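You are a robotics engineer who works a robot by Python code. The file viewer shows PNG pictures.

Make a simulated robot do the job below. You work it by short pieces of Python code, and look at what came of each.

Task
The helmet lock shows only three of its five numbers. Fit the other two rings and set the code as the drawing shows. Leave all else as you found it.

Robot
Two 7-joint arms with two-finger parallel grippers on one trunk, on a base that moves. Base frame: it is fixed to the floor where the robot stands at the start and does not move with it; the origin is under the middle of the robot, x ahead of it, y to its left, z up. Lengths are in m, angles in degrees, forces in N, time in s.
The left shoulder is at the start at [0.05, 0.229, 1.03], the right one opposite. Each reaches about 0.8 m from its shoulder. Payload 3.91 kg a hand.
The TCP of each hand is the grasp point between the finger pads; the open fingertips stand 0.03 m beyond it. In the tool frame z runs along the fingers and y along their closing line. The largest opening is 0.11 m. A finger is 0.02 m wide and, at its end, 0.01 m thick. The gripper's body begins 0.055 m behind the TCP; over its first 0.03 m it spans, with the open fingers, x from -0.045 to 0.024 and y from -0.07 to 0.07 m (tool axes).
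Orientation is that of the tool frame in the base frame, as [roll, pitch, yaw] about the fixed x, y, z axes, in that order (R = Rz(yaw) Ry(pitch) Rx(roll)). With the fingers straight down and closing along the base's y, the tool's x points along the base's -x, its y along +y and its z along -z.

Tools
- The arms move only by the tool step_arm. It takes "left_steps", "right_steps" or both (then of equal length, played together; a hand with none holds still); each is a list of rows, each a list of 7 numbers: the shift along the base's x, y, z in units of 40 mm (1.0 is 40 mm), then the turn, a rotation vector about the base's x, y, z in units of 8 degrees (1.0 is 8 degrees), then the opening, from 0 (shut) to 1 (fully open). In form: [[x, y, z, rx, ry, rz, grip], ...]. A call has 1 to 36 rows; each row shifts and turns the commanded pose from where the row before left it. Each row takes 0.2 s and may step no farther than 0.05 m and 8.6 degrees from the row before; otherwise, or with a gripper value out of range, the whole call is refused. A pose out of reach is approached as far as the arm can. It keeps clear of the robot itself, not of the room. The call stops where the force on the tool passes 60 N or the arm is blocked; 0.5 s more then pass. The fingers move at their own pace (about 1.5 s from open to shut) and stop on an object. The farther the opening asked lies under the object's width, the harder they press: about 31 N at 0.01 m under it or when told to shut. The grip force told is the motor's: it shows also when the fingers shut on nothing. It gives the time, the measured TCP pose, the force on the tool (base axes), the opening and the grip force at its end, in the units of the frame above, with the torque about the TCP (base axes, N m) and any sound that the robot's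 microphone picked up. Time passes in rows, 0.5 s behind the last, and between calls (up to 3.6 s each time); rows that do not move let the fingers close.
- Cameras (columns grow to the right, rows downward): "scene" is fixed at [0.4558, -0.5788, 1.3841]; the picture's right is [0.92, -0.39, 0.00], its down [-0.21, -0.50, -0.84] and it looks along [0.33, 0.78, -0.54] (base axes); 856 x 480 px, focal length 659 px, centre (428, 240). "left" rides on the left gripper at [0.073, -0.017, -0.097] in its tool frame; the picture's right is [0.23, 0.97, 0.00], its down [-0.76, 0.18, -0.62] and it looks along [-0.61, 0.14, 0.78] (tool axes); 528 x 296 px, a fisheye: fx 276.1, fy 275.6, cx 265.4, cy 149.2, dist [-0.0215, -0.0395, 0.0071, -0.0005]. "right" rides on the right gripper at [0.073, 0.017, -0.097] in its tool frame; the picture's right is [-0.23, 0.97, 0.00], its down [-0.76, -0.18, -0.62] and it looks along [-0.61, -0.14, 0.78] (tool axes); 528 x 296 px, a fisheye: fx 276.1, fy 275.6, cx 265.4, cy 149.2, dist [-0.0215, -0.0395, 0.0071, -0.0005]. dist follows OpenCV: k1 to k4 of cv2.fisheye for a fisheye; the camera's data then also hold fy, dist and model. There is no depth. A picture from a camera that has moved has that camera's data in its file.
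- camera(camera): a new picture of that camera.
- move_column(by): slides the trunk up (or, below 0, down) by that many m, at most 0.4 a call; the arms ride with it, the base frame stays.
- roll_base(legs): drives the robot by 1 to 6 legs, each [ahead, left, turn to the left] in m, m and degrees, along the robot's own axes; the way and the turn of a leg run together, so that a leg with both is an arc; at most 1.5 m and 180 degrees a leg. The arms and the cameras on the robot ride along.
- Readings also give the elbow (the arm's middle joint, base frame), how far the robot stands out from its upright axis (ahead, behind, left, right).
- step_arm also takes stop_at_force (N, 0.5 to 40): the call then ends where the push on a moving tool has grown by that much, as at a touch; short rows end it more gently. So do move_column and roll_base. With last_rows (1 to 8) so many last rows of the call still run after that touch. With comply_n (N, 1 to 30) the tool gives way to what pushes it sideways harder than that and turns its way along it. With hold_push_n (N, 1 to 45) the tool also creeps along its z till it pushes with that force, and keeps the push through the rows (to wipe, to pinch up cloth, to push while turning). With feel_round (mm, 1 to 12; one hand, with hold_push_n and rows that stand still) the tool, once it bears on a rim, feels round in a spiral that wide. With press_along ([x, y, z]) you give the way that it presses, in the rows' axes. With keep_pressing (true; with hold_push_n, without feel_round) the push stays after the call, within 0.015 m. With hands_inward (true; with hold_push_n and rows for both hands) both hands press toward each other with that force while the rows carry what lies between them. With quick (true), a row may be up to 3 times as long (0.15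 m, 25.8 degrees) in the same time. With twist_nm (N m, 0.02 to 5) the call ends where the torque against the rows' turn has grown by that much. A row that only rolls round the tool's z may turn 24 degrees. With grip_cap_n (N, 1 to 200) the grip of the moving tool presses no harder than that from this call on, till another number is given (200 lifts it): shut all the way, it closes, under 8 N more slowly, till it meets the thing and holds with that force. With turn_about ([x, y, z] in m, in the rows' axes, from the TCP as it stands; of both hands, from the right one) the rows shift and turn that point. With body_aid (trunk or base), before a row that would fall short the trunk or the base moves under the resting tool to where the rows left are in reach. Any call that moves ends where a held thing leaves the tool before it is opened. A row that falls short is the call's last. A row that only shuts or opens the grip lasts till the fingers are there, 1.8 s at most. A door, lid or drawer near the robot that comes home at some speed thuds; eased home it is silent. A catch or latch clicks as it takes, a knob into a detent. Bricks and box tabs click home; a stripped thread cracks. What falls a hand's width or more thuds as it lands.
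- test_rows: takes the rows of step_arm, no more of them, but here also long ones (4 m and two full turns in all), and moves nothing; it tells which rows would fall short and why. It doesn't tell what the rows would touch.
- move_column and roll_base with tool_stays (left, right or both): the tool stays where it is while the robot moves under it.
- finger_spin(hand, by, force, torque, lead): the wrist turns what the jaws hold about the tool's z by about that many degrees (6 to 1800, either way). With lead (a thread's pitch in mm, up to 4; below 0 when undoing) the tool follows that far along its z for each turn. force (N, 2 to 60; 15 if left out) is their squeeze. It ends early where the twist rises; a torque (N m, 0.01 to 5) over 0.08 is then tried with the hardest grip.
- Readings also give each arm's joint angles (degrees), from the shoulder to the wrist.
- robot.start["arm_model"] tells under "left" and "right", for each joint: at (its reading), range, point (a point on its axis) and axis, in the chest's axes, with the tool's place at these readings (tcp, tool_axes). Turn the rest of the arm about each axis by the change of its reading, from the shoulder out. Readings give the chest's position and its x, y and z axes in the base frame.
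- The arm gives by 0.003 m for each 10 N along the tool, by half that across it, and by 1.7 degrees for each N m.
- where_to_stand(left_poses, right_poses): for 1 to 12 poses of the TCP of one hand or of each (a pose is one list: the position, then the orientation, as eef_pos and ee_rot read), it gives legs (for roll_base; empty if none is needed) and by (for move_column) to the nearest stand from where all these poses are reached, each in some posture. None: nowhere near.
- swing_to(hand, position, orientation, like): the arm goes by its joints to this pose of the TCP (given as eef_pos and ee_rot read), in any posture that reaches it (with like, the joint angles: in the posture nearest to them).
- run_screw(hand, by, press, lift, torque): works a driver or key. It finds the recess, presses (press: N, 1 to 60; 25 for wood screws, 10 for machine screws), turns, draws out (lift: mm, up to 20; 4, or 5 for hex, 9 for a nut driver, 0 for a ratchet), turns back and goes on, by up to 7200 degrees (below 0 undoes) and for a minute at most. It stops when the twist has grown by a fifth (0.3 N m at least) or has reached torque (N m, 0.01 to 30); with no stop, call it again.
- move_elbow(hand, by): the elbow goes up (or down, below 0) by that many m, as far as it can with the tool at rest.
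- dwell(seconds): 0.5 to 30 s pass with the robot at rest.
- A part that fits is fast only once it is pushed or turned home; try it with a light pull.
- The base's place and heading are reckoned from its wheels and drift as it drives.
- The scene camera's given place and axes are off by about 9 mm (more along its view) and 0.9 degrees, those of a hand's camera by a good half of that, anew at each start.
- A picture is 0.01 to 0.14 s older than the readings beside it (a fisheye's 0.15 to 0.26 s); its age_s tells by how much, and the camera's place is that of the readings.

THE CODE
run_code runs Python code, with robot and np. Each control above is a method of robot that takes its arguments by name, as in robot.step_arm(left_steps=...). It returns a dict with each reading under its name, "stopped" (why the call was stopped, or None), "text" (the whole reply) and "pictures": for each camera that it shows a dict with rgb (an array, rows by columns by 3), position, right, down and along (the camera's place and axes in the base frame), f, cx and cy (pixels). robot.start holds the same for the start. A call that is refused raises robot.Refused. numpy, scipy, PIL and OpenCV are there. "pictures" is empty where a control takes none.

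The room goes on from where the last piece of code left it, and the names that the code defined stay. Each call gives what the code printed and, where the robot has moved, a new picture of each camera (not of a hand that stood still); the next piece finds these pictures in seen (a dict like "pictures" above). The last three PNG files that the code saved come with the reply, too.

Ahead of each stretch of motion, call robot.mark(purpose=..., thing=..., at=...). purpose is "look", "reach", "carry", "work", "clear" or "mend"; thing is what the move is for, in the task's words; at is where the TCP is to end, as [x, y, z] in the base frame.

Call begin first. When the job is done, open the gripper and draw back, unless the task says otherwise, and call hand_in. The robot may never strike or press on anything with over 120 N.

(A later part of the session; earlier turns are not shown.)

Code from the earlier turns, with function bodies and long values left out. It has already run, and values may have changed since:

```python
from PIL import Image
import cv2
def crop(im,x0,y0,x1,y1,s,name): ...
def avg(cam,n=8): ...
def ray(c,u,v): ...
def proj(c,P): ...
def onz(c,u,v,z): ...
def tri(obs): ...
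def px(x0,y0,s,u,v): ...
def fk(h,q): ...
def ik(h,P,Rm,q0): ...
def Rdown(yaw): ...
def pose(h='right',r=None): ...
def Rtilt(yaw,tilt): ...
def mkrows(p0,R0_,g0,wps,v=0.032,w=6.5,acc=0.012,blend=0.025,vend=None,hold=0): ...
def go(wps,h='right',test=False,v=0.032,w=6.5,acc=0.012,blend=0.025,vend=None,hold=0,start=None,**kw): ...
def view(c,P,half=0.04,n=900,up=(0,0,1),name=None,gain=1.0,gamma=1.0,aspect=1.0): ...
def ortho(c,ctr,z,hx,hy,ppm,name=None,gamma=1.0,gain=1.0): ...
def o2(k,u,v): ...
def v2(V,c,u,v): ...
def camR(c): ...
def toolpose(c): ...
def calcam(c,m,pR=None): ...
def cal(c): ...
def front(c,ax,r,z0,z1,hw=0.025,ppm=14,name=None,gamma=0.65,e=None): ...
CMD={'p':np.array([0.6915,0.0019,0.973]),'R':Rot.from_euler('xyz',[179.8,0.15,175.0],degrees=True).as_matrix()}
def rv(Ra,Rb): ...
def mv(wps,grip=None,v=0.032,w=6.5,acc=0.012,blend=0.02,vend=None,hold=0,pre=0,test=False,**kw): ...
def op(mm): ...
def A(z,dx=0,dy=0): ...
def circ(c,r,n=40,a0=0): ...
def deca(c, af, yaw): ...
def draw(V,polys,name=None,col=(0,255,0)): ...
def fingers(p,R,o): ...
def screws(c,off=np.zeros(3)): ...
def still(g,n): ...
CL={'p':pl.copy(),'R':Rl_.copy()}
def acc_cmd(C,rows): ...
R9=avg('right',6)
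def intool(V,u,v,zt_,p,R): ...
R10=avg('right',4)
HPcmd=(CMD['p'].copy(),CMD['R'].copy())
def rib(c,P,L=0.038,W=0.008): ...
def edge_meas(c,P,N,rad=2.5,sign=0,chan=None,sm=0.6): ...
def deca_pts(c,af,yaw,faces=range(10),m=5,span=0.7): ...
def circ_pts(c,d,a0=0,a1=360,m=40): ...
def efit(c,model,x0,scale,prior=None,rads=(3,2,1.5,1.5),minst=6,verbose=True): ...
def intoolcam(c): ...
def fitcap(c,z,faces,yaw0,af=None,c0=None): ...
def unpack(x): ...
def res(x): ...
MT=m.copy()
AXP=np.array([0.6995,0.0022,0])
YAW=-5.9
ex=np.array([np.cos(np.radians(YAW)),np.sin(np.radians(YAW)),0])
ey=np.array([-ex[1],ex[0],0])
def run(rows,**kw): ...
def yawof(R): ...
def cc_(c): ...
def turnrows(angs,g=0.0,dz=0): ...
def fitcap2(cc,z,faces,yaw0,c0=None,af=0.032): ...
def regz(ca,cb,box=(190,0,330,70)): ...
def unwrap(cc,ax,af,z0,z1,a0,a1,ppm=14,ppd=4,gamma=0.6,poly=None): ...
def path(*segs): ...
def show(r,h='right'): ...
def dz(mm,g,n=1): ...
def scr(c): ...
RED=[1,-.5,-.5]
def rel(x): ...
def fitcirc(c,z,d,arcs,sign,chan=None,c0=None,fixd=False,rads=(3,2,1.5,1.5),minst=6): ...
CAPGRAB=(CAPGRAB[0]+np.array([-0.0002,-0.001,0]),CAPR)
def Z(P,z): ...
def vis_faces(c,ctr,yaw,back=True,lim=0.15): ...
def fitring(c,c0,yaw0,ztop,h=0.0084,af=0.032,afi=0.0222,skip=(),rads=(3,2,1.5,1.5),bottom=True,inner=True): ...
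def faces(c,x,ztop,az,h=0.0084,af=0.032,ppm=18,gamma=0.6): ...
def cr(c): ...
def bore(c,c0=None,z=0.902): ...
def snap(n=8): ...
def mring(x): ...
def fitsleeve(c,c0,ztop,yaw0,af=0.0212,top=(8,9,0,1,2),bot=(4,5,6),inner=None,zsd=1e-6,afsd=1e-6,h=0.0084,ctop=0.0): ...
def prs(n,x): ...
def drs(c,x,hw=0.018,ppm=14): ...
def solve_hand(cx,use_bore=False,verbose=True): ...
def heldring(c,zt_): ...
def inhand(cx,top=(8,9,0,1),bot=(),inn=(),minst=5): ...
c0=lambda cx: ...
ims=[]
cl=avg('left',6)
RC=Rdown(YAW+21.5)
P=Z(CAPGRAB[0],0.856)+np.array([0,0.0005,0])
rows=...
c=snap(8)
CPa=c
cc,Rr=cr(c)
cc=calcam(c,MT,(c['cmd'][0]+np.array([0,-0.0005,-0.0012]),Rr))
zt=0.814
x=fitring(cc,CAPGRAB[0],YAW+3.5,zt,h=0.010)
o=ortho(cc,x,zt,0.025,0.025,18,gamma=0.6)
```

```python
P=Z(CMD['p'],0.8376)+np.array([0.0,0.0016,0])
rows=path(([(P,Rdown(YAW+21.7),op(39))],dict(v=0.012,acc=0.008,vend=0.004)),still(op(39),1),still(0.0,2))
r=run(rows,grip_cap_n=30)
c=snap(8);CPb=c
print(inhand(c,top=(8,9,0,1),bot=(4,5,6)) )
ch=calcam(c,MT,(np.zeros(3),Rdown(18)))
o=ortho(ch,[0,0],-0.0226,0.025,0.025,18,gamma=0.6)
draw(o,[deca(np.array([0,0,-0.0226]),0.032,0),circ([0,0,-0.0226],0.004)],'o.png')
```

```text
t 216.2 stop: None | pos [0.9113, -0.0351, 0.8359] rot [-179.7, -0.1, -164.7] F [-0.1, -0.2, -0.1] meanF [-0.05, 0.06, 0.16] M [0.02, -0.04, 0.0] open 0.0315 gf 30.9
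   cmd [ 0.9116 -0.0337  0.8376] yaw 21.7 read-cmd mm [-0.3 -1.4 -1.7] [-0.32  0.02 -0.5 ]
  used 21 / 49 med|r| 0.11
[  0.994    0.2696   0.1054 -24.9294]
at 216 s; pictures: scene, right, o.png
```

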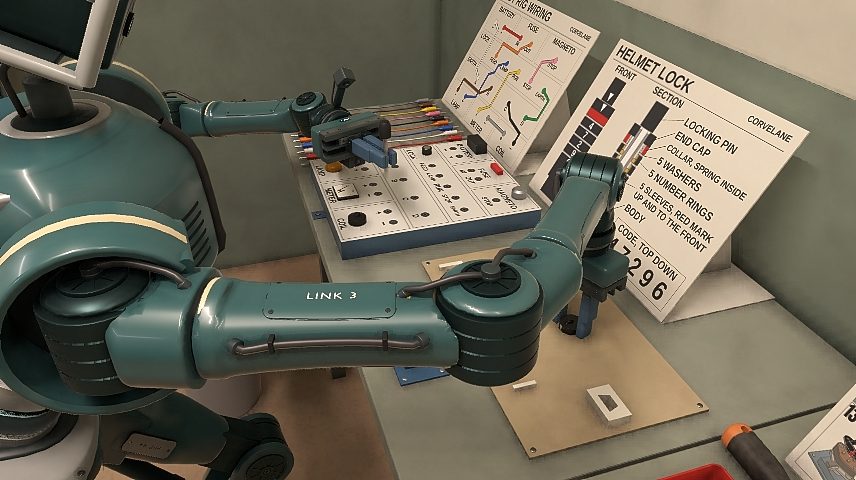

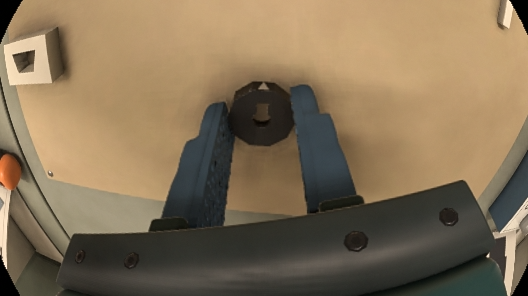

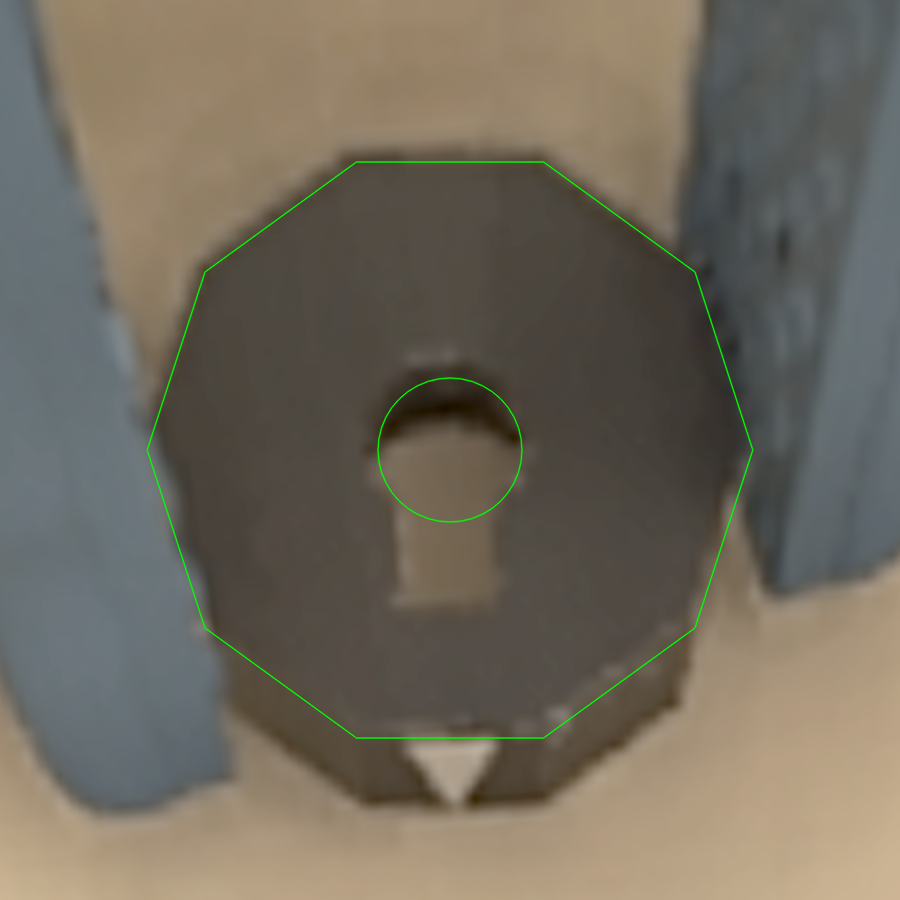

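```python
T=A(0.9392,-0.0005,0.0007);RC=Rdown(YAW+21.0)
robot.mark(purpose='carry',thing='end cap',at=[float(T[0]),float(T[1]),0.9285])
rows=path(([(Z(CMD['p'],0.90),None,None),(A(0.957,0.06,-0.005),RC,None),(Z(T,0.957),None,None),(T,None,None)],dict(v=0.034,acc=0.010,vend=0.004,blend=0.03,hold=2)))
r=run(rows)
c=snap(8);CPc=c;cc,pR=solve_hand(c)
zt=pR[0][2]-0.0226
x=fitring(cc,AXP,YAW+3,zt,h=0.010);print('cap',rel(x).round(2),'yaw rel',x[2]-YAW)
x=fitcap2(cc,zt,(8,9,0,1),YAW+3);print('cap top',rel(x).round(2),'yaw rel',x[2]-YAW)
o=ortho(cc,AXP,zt,0.025,0.025,18,gamma=0.6)
draw(o,[deca(A(zt),0.032,YAW+3),circ(A(zt),0.004)],'o.png')
V=view(cc,A(0.895),0.035,900,name='v.png',gamma=0.6)
cl=avg('left',6);crop(cl['rgb'],300,40,380,160,8,'l.png')
```

```text
t 219.7 stop: None | pos [0.7001, 0.0011, 0.9365] rot [-179.9, -0.2, -165.2] F [0.5, -0.3, -0.1] meanF [0.46, -0.06, -0.1] M [0.01, -0.01, 0.0] open 0.0313 gf 31.1
   cmd [0.6991 0.0029 0.9392] yaw 21.0 read-cmd mm [ 1.  -1.8 -2.7] [-0.15  0.17 -0.3 ]
  hand-cmd mm [ 0.4  -0.98 -1.87] rot [ 0.01 -0.02  0.  ] 4
  used 33 / 45 med|r| 0.11
cap [ 0.61 -0.02] yaw rel 4.4585661346076835
  used 15 / 20 med|r| 0.11
cap top [ 0.59 -0.03] yaw rel 2.585635886276578
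at 220 s; pictures: scene, right, o.png, v.png, l.png
```

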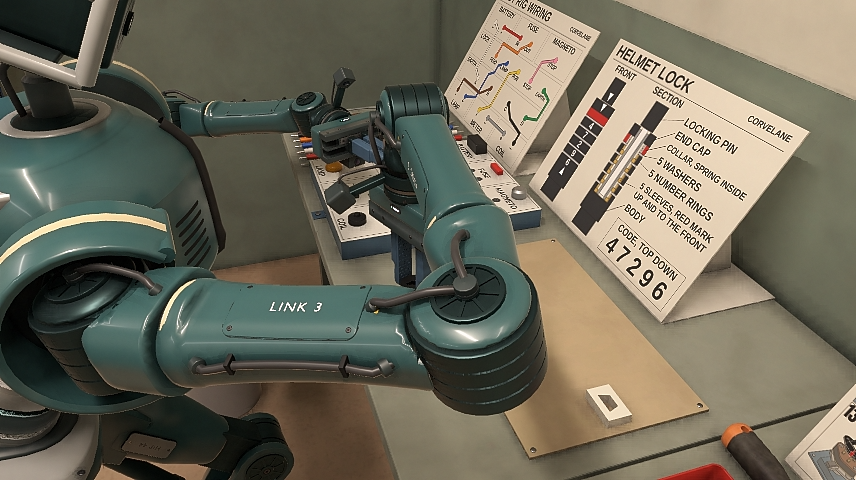

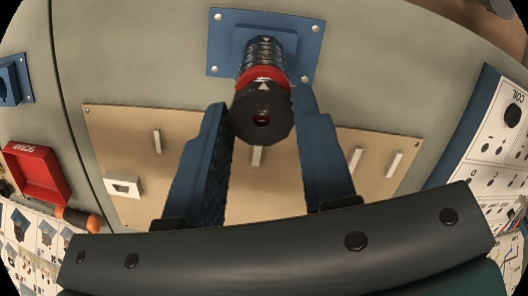

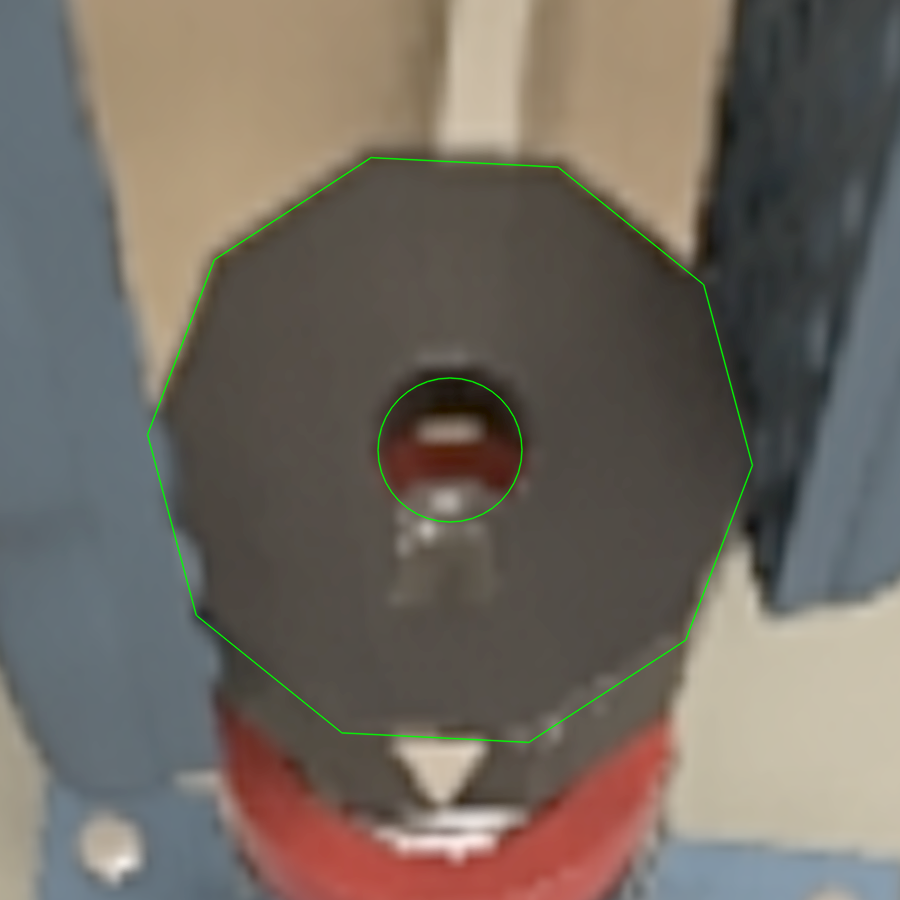

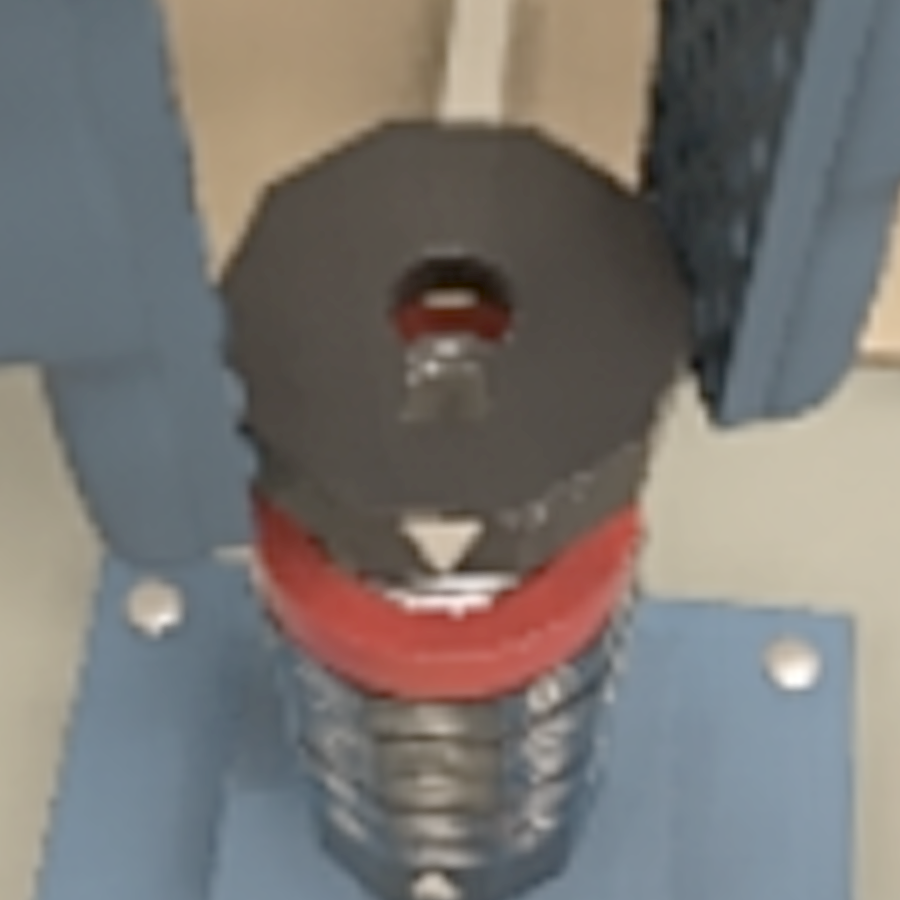

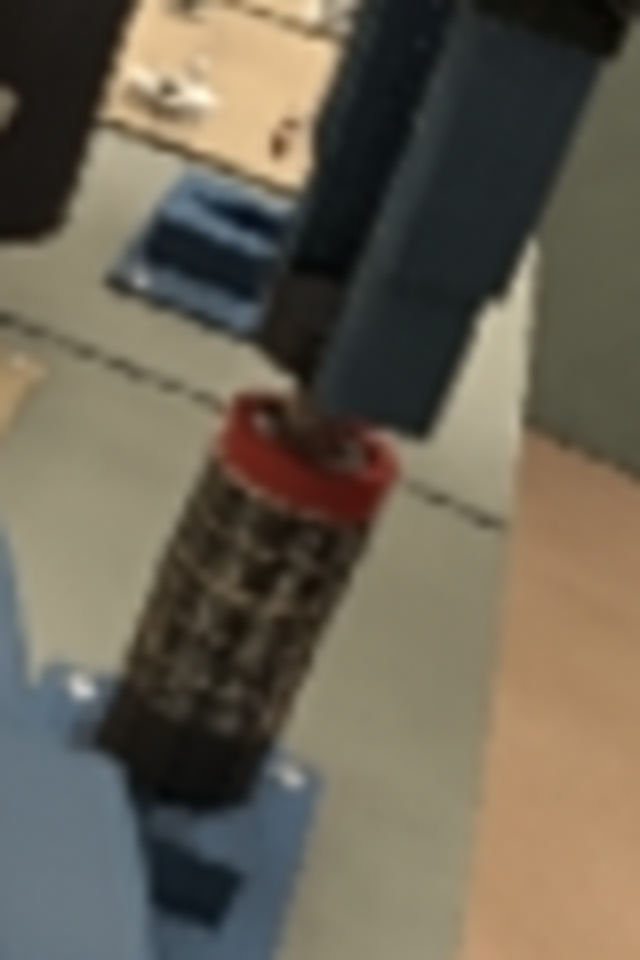

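```python
def fitcapz(c,c0,yaw0,z0,top,bot,h=0.010,hole=None,minst=5,af=0.032):
    def m(x):
        M=[(*deca_pts([x[0],x[1],x[3]],af,x[2],top,m=7,span=0.7),1,None)]
        if bot: M.append((*deca_pts([x[0],x[1],x[3]-h],af,x[2],bot,m=7,span=0.7),1,None))
        return M
    return efit(c,m,[c0[0],c0[1],yaw0,z0],[1e-3,1e-3,1,1e-3],prior=[.01,.01,10,.005],minst=minst)
ch=calcam(CPb,MT,(np.zeros(3),Rdown(18)))
for af in (0.032,0.0316):
    print('in hand',af,(fitcapz(ch,[0,0],0,-0.0226,(8,9,0,1),(4,5,6),af=af)*[1000,1000,1,1000]).round(2))
    ca=calcam(CPa,MT,(np.zeros(3),Rdown(18)))
    print('above',af,(fitcapz(ca,[0,0.0016],0,-0.041,(8,9,0,1,2),(4,5,6),af=af)*[1000,1000,1,1000]).round(2))
for n,yw in (('R11',0),('R12',0),('R20',3),('R21',3)):
    cx=globals()[n];c2,p2=solve_hand(cx)
    zt_=0.9043+(0.006 if n=='R21' else 0)
    B=vis_faces(c2,A(zt_),YAW+yw)
    x=fitcap2(c2,zt_,B if n=='R11' else B[1:-1] if len(B)>4 else B,YAW+yw);print(n,B,rel(x).round(2),round(x[2]-YAW,1),'hand',rel(p2[0]).round(2),p2[0][2].round(4))
print('hand now',rel(pR[0]).round(2),pR[0][2])
```

```text
used 42 / 49 med|r| 0.1
in hand 0.032 [  0.61   0.24   0.08 -22.47]
  used 55 / 56 med|r| 0.1
above 0.032 [  0.31   1.92   0.73 -41.46]
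  used 42 / 49 med|r| 0.1
in hand 0.0316 [ -0.17   0.2    0.11 -21.23]
  used 55 / 56 med|r| 0.1
above 0.0316 [ -0.52   1.86   0.72 -39.92]
  hand-cmd mm [ 0.17 -1.36 -0.76] rot [ 0.01 -0.02 -0.13] 2
  used 25 / 25 med|r| 0.1
R11 [0, 6, 7, 8, 9] [ 0.16 -0.34] 0.2 hand [ 0.31 -1.33] 0.9412
  hand-cmd mm [-0.19 -0.92 -0.76] rot [ 0.   -0.   -0.03] 2
  used 9 / 15 med|r| 0.05
R12 [0, 6, 7, 8, 9] [-0.08 -0.56] -1.8 hand [-0.1  -0.94] 0.9257
  hand-cmd mm [ 0.89 -0.59 -0.54] rot [ 0.01 -0.02 -0.05] 2
  used 9 / 15 med|r| 0.18
R20 [0, 6, 7, 8, 9] [ 0.96 -0.84] 2.7 hand [ 0.95 -0.49] 0.9258
  hand-cmd mm [ 0.3  -0.41 -0.29] rot [ 0.02 -0.02 -0.08] 2
  used 9 / 15 med|r| 0.11
R21 [0, 6, 7, 8, 9] [ 0.34 -0.82] 4.2 hand [ 0.34 -0.38] 0.932
hand now [-0.   -0.24] 0.9373264321199869
at 220 s; pictures: none, as the robot has not moved
```

```python
T=CMD['p']-0.0005*ex+0.0001*ey
rows=path(([(Z(T,0.9380),None,None),(Z(T,0.9280),None,None)],dict(v=0.0012,acc=0.0012,vend=0.001,blend=0.0003,hold=2)))
r=run(rows,stop_at_force=4)
c=snap(8);CPd=c
if r['stopped']: c['cmd']=(Z(T,pose()[0][2]+0.0012),CMD['R'].copy())
cc,pR=solve_hand(c)
zt=pR[0][2]-0.0225;print('hand',rel(pR[0]).round(2),'cap top z',zt)
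x=fitcap2(cc,zt,(8,9,0,1),YAW+3);print('cap top',rel(x).round(2),'yaw rel',x[2]-YAW)
V=view(cc,A(0.895),0.035,900,name='v.png',gamma=0.6)
cl=avg('left',6);crop(cl['rgb'],300,40,380,160,8,'l.png')
```

```text
t 222.5 stop: None | pos [0.6977, 0.002, 0.9265] rot [-179.8, -0.2, -165.2] F [0.4, 0.0, -0.4] meanF [-0.04, 0.04, 0.04] M [0.02, -0.04, -0.01] open 0.0313 gf 31.1
   cmd [0.6986 0.0031 0.928 ] yaw 21.0 read-cmd mm [-0.9 -1.1 -1.5] [-0.24  0.14 -0.3 ]
  hand-cmd mm [ 0.2  -0.79 -1.83] rot [0.01 0.01 0.  ] 3
hand [-0.72  0.03] cap top z 0.9036739833360475
  used 15 / 20 med|r| 0.1
cap top [-0.16  0.21] yaw rel 2.707083348237127
at 223 s; pictures: scene, right, v.png, l.png
```

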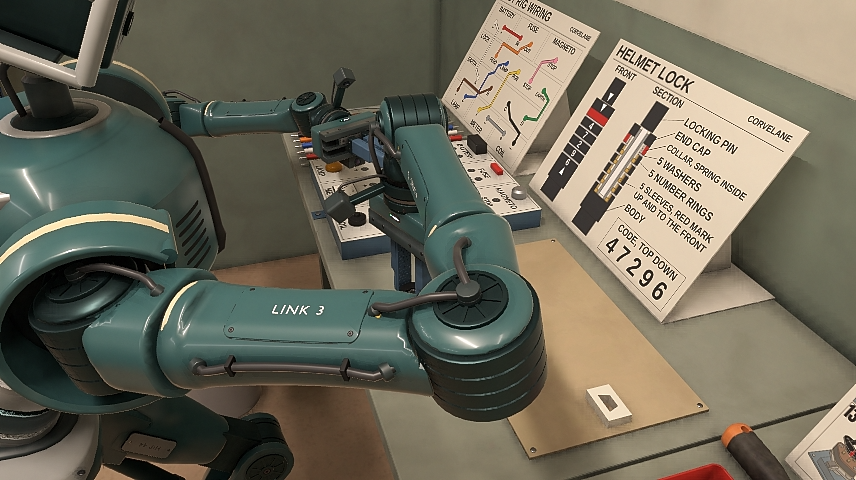

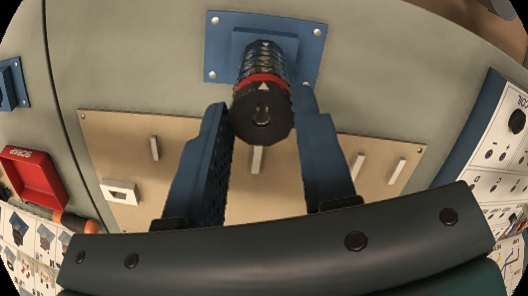

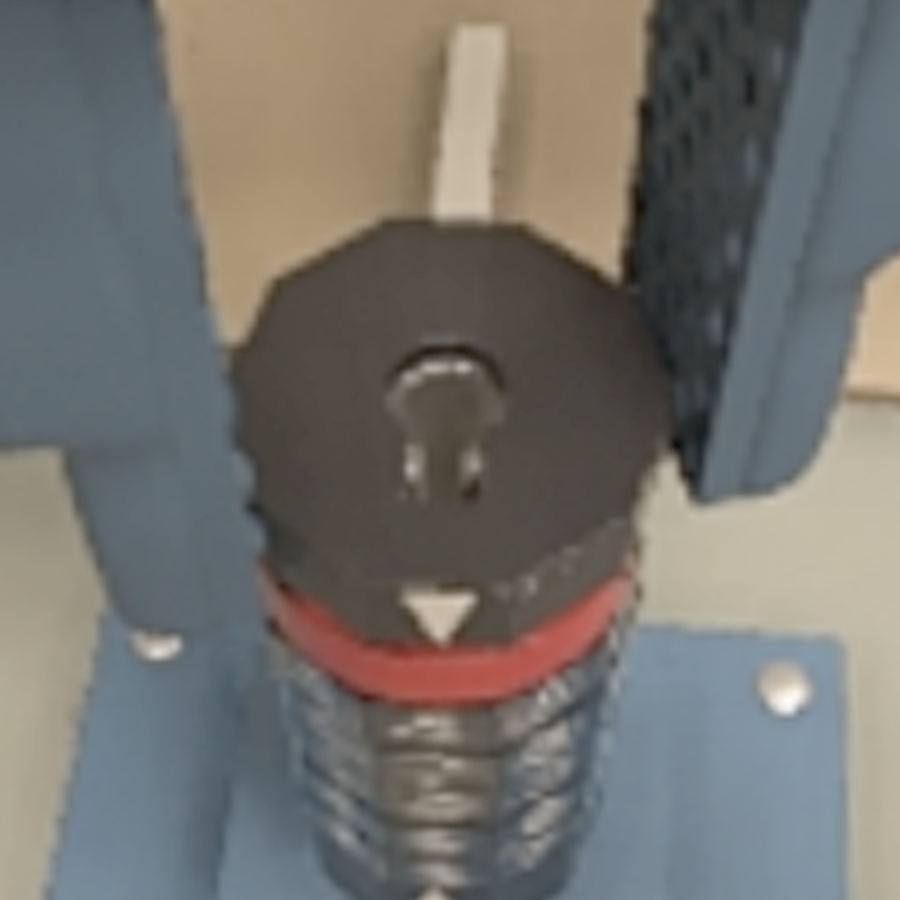

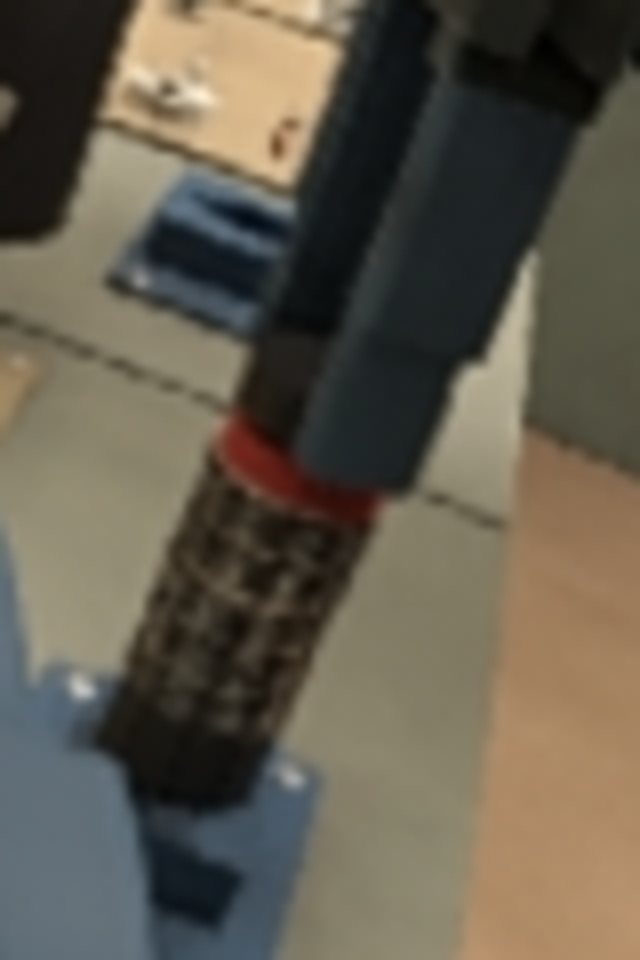

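```python
robot.mark(purpose='work',thing='end cap',at=[float(CMD['p'][0]),float(CMD['p'][1]),0.926])
p0=CMD['p'].copy()
r=run(dz(-7,0.0,7)+still(0.0,2),stop_at_force=15)
print(r['text'])
c=snap(8);CPe=c
c['cmd']=(Z(p0,pose()[0][2]+0.0012),CMD['R'].copy())
cc,pR=solve_hand(c)
print('hand',rel(pR[0]).round(2),pR[0][2])
ch=calcam(c,MT,(np.zeros(3),Rdown(18)))
print('in hand',(fitcapz(ch,[0,0],0,-0.0225,(8,9,0,1),(4,5,6))*[1000,1000,1,1000]).round(2))
V=view(cc,A(0.895),0.035,900,name='v.png',gamma=0.6)
cl=avg('left',6);crop(cl['rgb'],300,40,380,160,8,'l.png')
```

```text
t 224.5 stop: stopped in row 8 (right hand): the force on the tool changed by as much as was asked; the commanded pose now lies on the row's line, as far along as the tool got | pos [0.6984, 0.0019, 0.9266] rot [-179.6, 0.2, -165.1] F [-1.2, -2.1, 0.9] meanF None M [-0.06, 0.09, 0.0] open 0.0313 gf 30.9
    heard: snap
    stopped in row 8 (right hand): the force on the tool changed by as much as was asked; the commanded pose now lies on the row's line, as far along as the tool got
   cmd [0.6986 0.0031 0.921 ] yaw 21.0 read-cmd mm [-0.2 -1.2  5.6] [-0.33 -0.3  -0.2 ]
clock: 224.5
left_eef_pos: [0.7486, 0.2624, 0.963]
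left_ee_rot: [-130.2, -90.0, -124.7]
left_force: [0.4, 0.2, 0.1]
left_moment: [0.03, 0.0, -0.05]
left_opening: 0.0055
left_gripper_force: 18.8
left_joint angles: [29.5, 64.7, -33.3, 121.7, 144.5, -33.3, 108.9]
left_elbow: [0.4716, 0.6347, 0.9172]
right_eef_pos: [0.6984, 0.0019, 0.9266]
right_ee_rot: [-179.6, 0.2, -165.1]
right_force: [-1.2, -2.1, 0.9]
right_moment: [-0.06, 0.09, 0.0]
right_opening: 0.0313
right_gripper_force: 30.9
right_joint angles: [101.4, 41.3, -85.7, 120.7, -76.9, 96.0, -114.4]
right_elbow: [0.6325, -0.2876, 1.0809]
right joints allow a turn about the tool's z of: [310.0, -60.0]
trunk travel left (down, up): [-0.253, 0.25]
robot x, y, heading: [0.3358, 0.1301, 0.0]
stands out: [0.452, 0.295, 0.578, 0.479]
chest position: [0.3376, 0.1305, 1.0326]
chest axes: [[1.0, 0.003, 0.0001], [-0.003, 1.0, 0.0], [-0.0001, 0.0, 1.0]]
heard: snap
stopped in row 8 (right hand): the force on the tool changed by as much as was asked; the commanded pose now lies on the row's line, as far along as the tool got
  hand-cmd mm [ 0.66 -1.08 -1.06] rot [ 0.08 -0.07 -0.09] 4
hand [-0.24 -0.2 ] 0.9267434375912125
  used 40 / 49 med|r| 0.39
in hand [ -1.73   0.53   0.11 -19.59]
at 225 s; pictures: scene, v.png, l.png
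```

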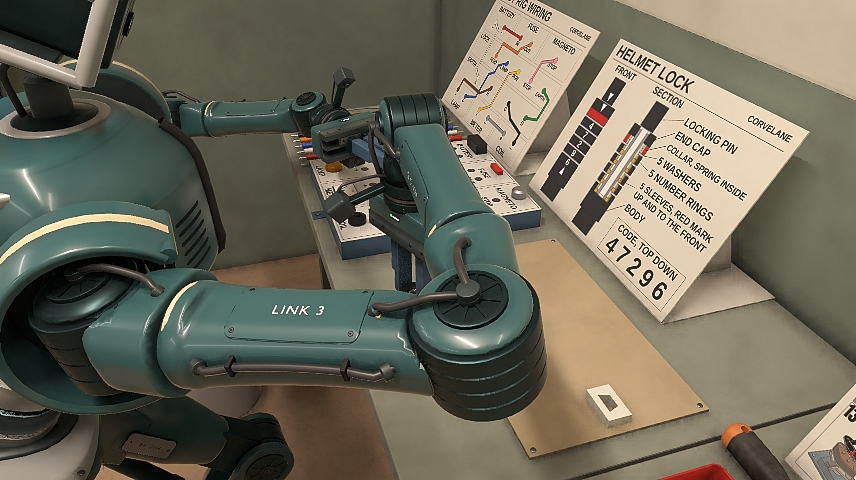

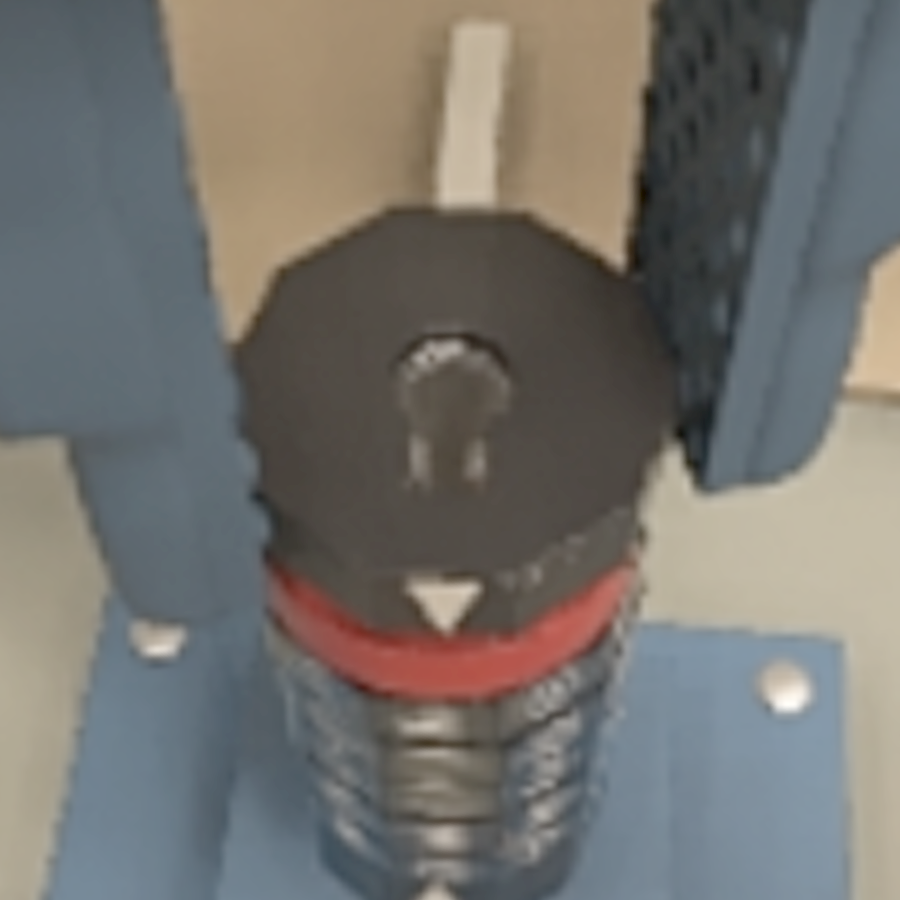

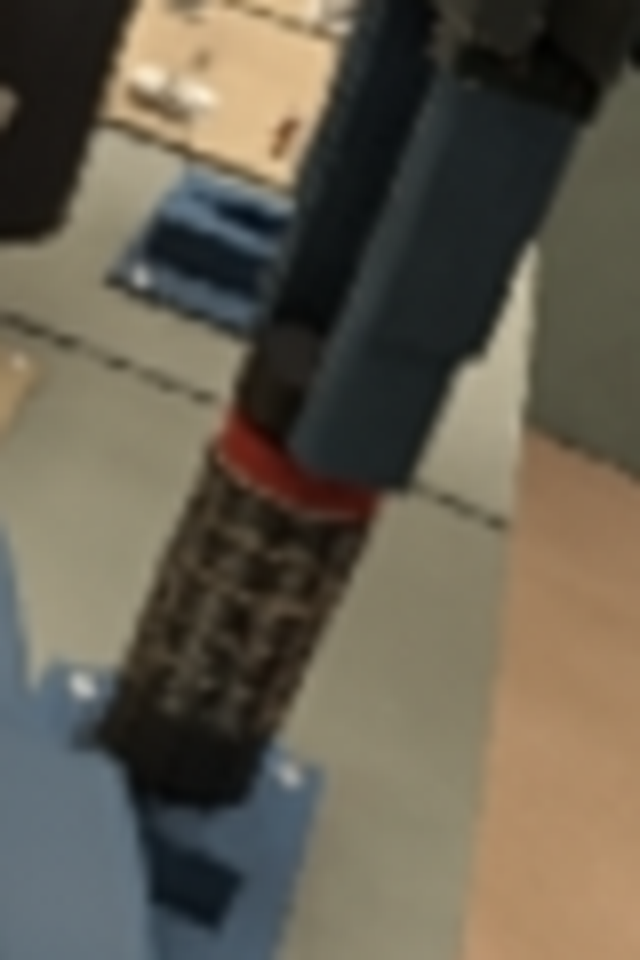

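```python
CMD['p']=Z(p0,0.9283)
cl0=cl
r=run(dz(2.5,0.0,2)+still(0.0,3),stop_at_force=6)
c=snap(8);CPf=c;cc,pR=solve_hand(c)
print('hand',rel(pR[0]).round(2),pR[0][2])
V=view(cc,A(0.895),0.035,900,name='v.png',gamma=0.6)
cl=avg('left',6)
Image.fromarray(np.hstack([cv2.resize(q['rgb'][60:160,300:380],None,fx=8,fy=8,interpolation=cv2.INTER_CUBIC) for q in (cl0,cl)])).save('l.png')
```

```text
t 225.7 stop: None | pos [0.6987, 0.0014, 0.9275] rot [-179.6, 0.2, -165.1] F [-0.9, 0.1, -1.7] meanF [-0.17, 0.26, -2.0] M [0.0, 0.09, 0.02] open 0.0313 gf 31.0
   cmd [0.6986 0.0031 0.9308] yaw 21.0 read-cmd mm [ 0.1 -1.7 -3.3] [-0.33 -0.3  -0.2 ]
  hand-cmd mm [ 0.58 -1.25 -2.68] rot [ 0.07 -0.04 -0.15] 4
hand [-0.3  -0.38] 0.928116575787834
at 226 s; pictures: scene, left, v.png, l.png
```

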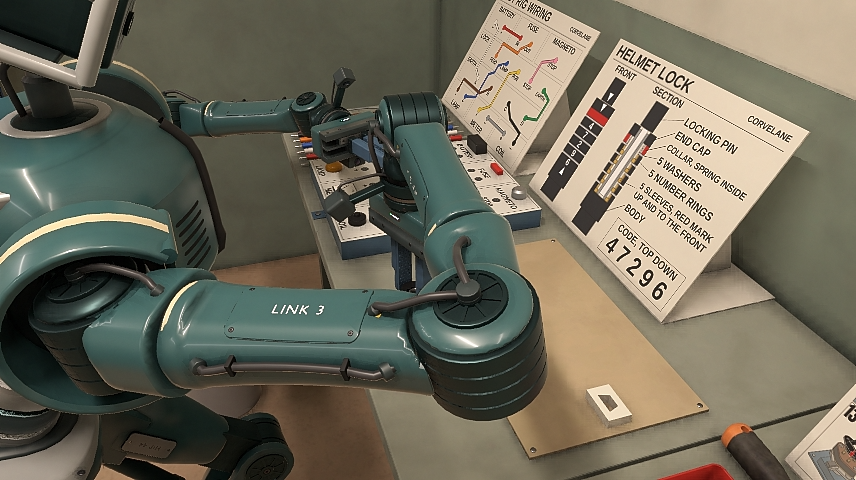

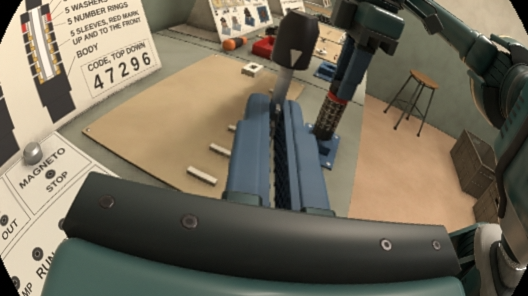

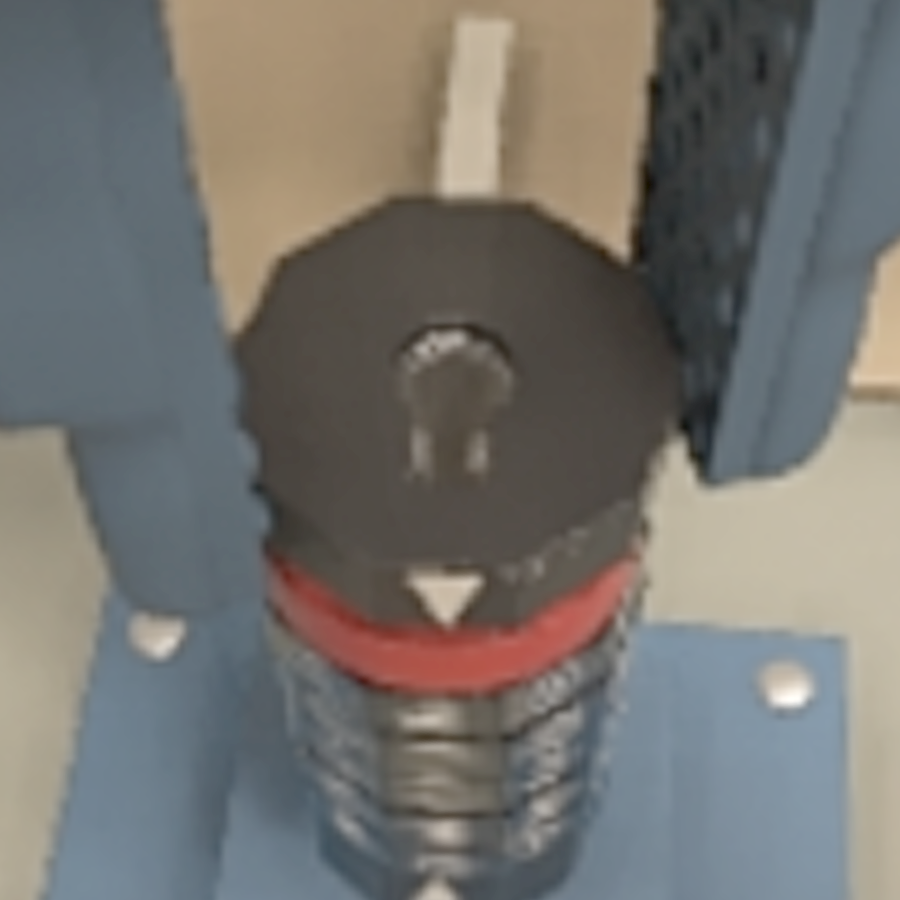

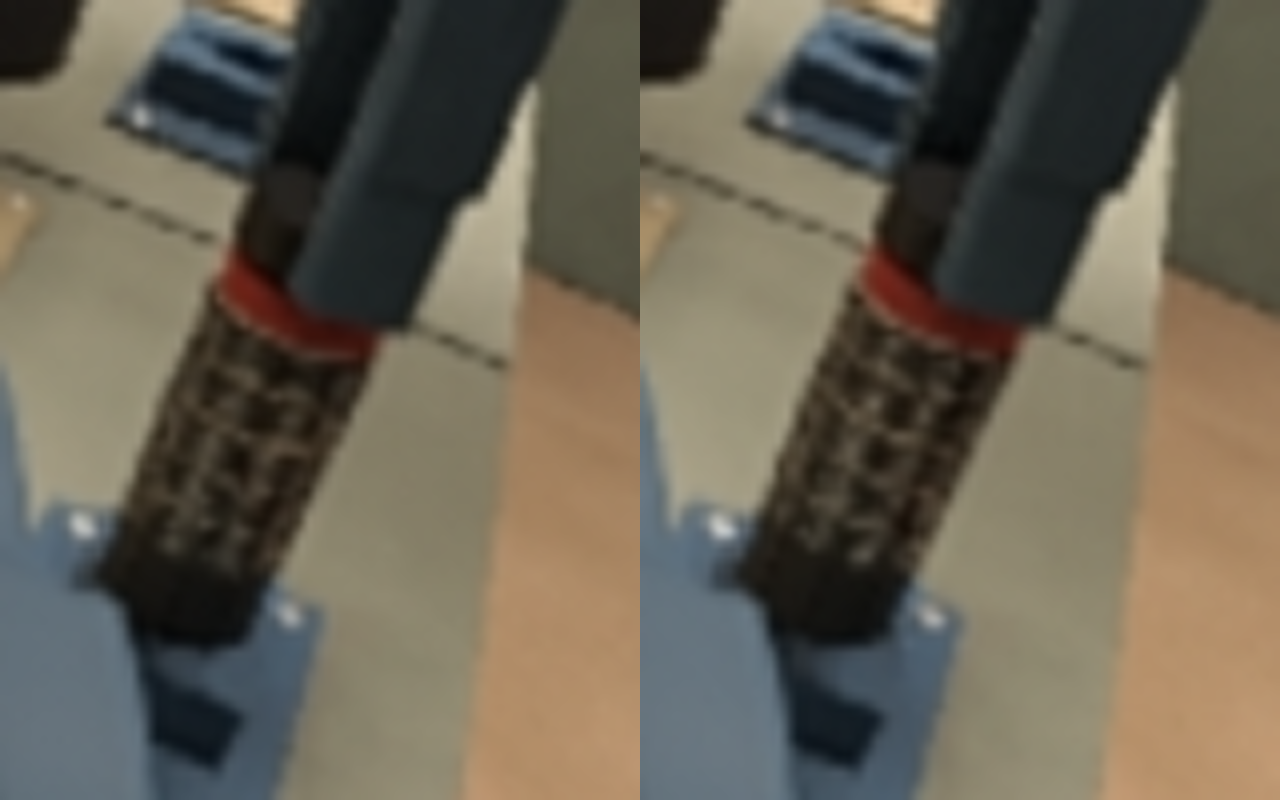

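```python
rows=dz(-2.6,0.0,2)+still(0.0,1)
r=run(rows,stop_at_force=8)
robot.mark(purpose='clear',thing='end cap',at=[0.6986,0.0031,0.955])
r=run(still(op(44),3))
c=snap(8);CPg=c;cc,pR=solve_hand(c)
for zt in (0.9037,0.9043):
    x=fitcap2(cc,zt,(8,9,0,1,2),YAW+3);print('cap top',rel(x).round(2),'yaw rel',x[2]-YAW)
x=fitcapz(cc,AXP,YAW+3,0.904,(8,9,0,1,2),());print(rel(x).round(2),x[2]-YAW,x[3])
o=ortho(cc,AXP,0.902,0.014,0.014,32,gamma=0.5)
draw(o,[circ(A(0.902),0.00385)],'o.png')
V=view(cc,A(0.885),0.035,900,name='v.png',gamma=0.6)
zl_=CL['R'][:,2];print(zl_)
HP,HR=HPcmd
rows=path(([(Z(CMD['p'],0.965),None,None),(HP+0.055*zl_,HR,op(40)),(HP,HR,None)],dict(v=0.034,w=7.5,acc=0.012,vend=0.008,blend=0.025,hold=2)))
print(len(rows),robot.test_rows(right_steps=rows)['text'])
C={'p':CMD['p'].copy(),'R':CMD['R'].copy()}
for w_ in rows: acc_cmd(C,[w_]);print(C['p'].round(4),round(yawof(C['R']),1))
```

```text
t 226.5 stop: None | pos [0.6977, 0.002, 0.9268] rot [-179.6, 0.2, -165.1] F [-0.2, 0.2, 0.2] meanF None M [-0.04, 0.1, 0.02] open 0.0313 gf 31.0
   cmd [0.6986 0.0031 0.9282] yaw 21.0 read-cmd mm [-0.9 -1.1 -1.4] [-0.33 -0.3  -0.2 ]
t 227.5 stop: None | pos [0.6978, 0.002, 0.9268] rot [-179.6, 0.2, -165.1] F [0.6, 0.3, 0.2] meanF [-0.27, -0.32, 0.22] M [0.04, -0.01, 0.01] open 0.0445 gf 0.0
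   cmd [0.6986 0.0031 0.9282] yaw 21.0 read-cmd mm [-0.8 -1.1 -1.4] [-0.33 -0.3  -0.2 ]
  hand-cmd mm [ 0.42 -1.24 -0.76] rot [ 0.16 -0.12 -0.1 ] 4
  used 24 / 25 med|r| 0.15
cap top [ 1.67 -0.16] yaw rel 4.544505412473552
  used 24 / 25 med|r| 0.1
cap top [ 1.16 -0.19] yaw rel 4.2050607409990315
  used 34 / 35 med|r| 0.1
[ 0.37 -0.27] 3.7197553122351414 0.9052227589456956
[ 0.2588 -0.9659 -0.    ]
20 every row is in reach
[0.6986 0.0031 0.9362] 15.1
[0.6988 0.0038 0.9556] 14.8
[0.7039 0.0172 0.9699] 8.4
[0.7095 0.0322 0.975 ] 1.2
[0.7151 0.0472 0.9802] -5.9
[0.7207 0.0622 0.9853] -13.1
[0.7263 0.0772 0.9905] -20.2
[0.7319 0.0921 0.9957] -27.4
[0.7375 0.1071 1.0008] -34.6
[0.7431 0.1221 1.006 ] -41.7
[0.7487 0.1371 1.0111] -48.9
[0.7544 0.1521 1.0163] -56.0
[0.76   0.1671 1.0215] -63.2
[0.7655 0.1823 1.0266] -70.3
[0.7648 0.2073 1.0299] -74.8
[0.7597 0.2273 1.03  ] -75.0
[0.7564 0.2398 1.03  ] -75.0
[0.755 0.245 1.03 ] -75.0
[0.755 0.245 1.03 ] -75.0
[0.755 0.245 1.03 ] -75.0
at 228 s; pictures: scene, right, left, o.png, v.png
```

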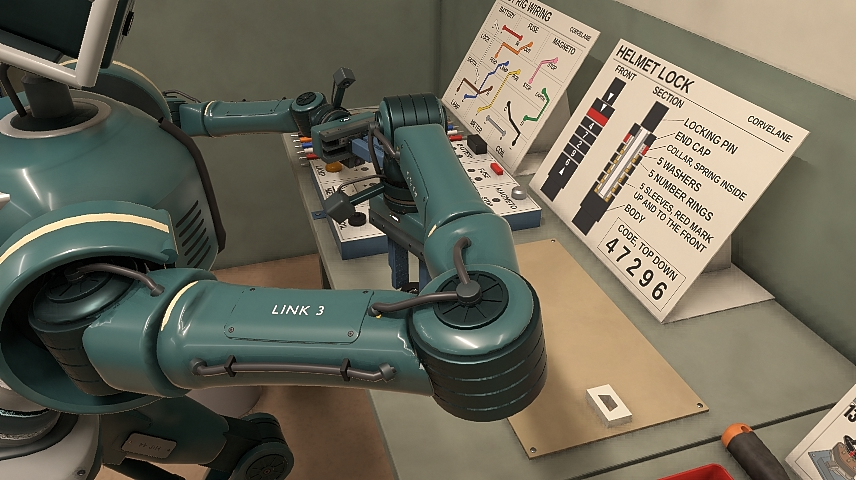

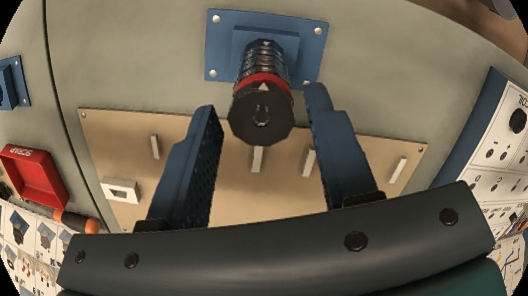

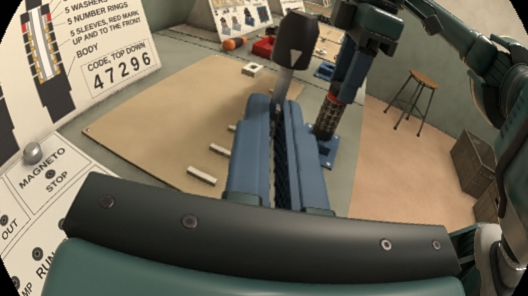

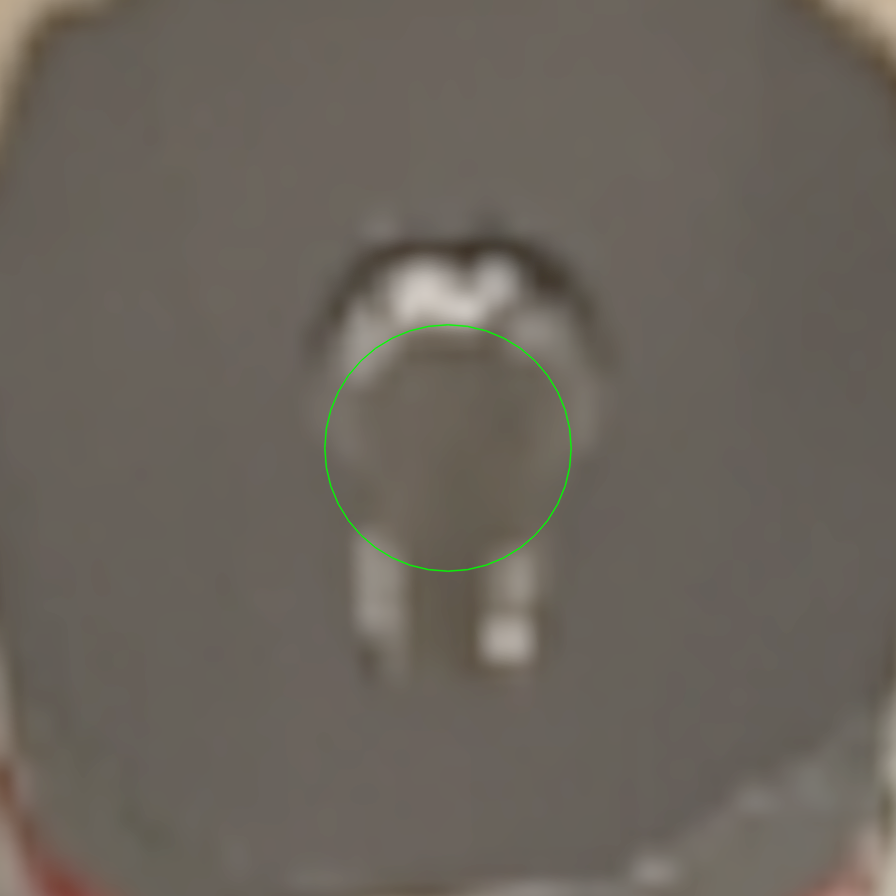

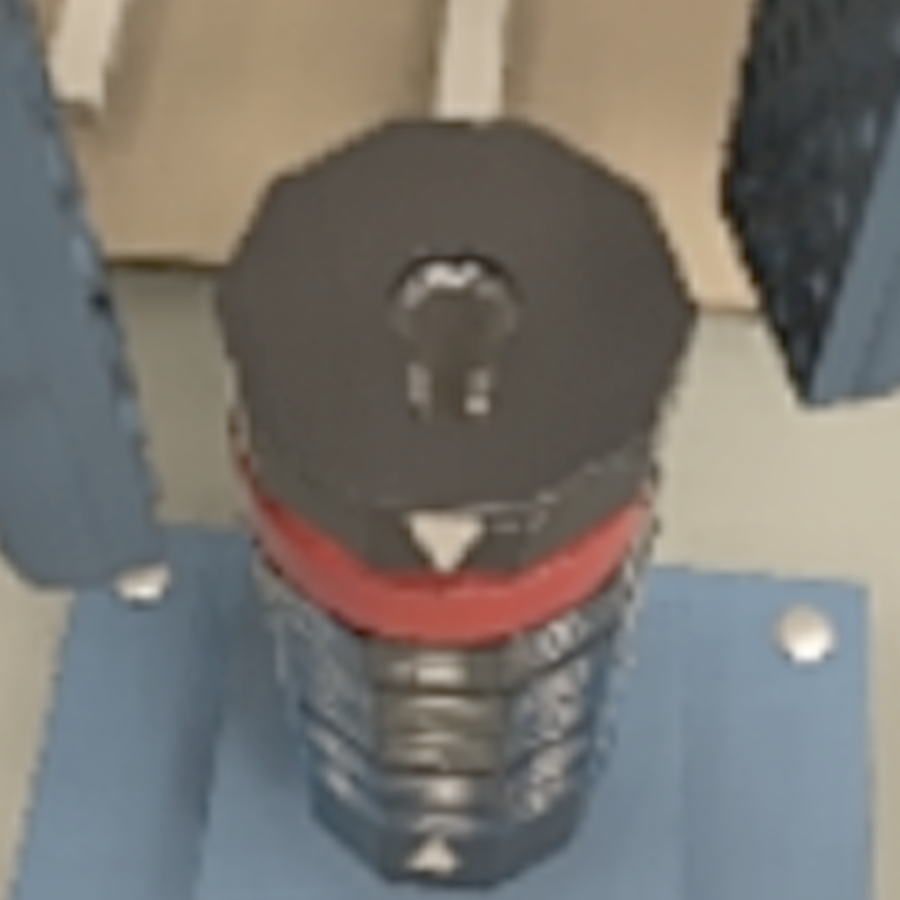

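```python
robot.mark(purpose='reach',thing='locking pin',at=[float(a) for a in HP])
r=run(rows)
c=snap(8);PNa=c
ims=[]
for cx in (R9,R10,c):
    if 'cmd' in cx: print(cx['cmd'][0].round(4),round(yawof(cx['cmd'][1]),1))
    ims.append(cv2.resize((255*(cx['rgb'][40:220,190:340]/255.)**0.6).astype(np.uint8),None,fx=4,fy=4,interpolation=cv2.INTER_CUBIC))
Image.fromarray(np.hstack(ims)).save('ref.png')
cl=avg('left',6);Image.fromarray(cl['rgb']).resize((1584,888),Image.LANCZOS).save('l.png')
```

```text
t 231.6 stop: None | pos [0.7538, 0.2448, 1.0287] rot [-179.4, 0.3, 104.6] F [0.0, -0.5, 0.1] meanF [0.15, 0.12, 0.33] M [0.01, -0.01, -0.03] open 0.0402 gf 0.0
   cmd [0.755 0.245 1.03 ] yaw -69.1 read-cmd mm [-1.2 -0.2 -1.3] [-0.44  0.5  -0.4 ]
[0.755 0.245 1.03 ] -75.0
at 232 s; pictures: scene, right, ref.png, l.png
```

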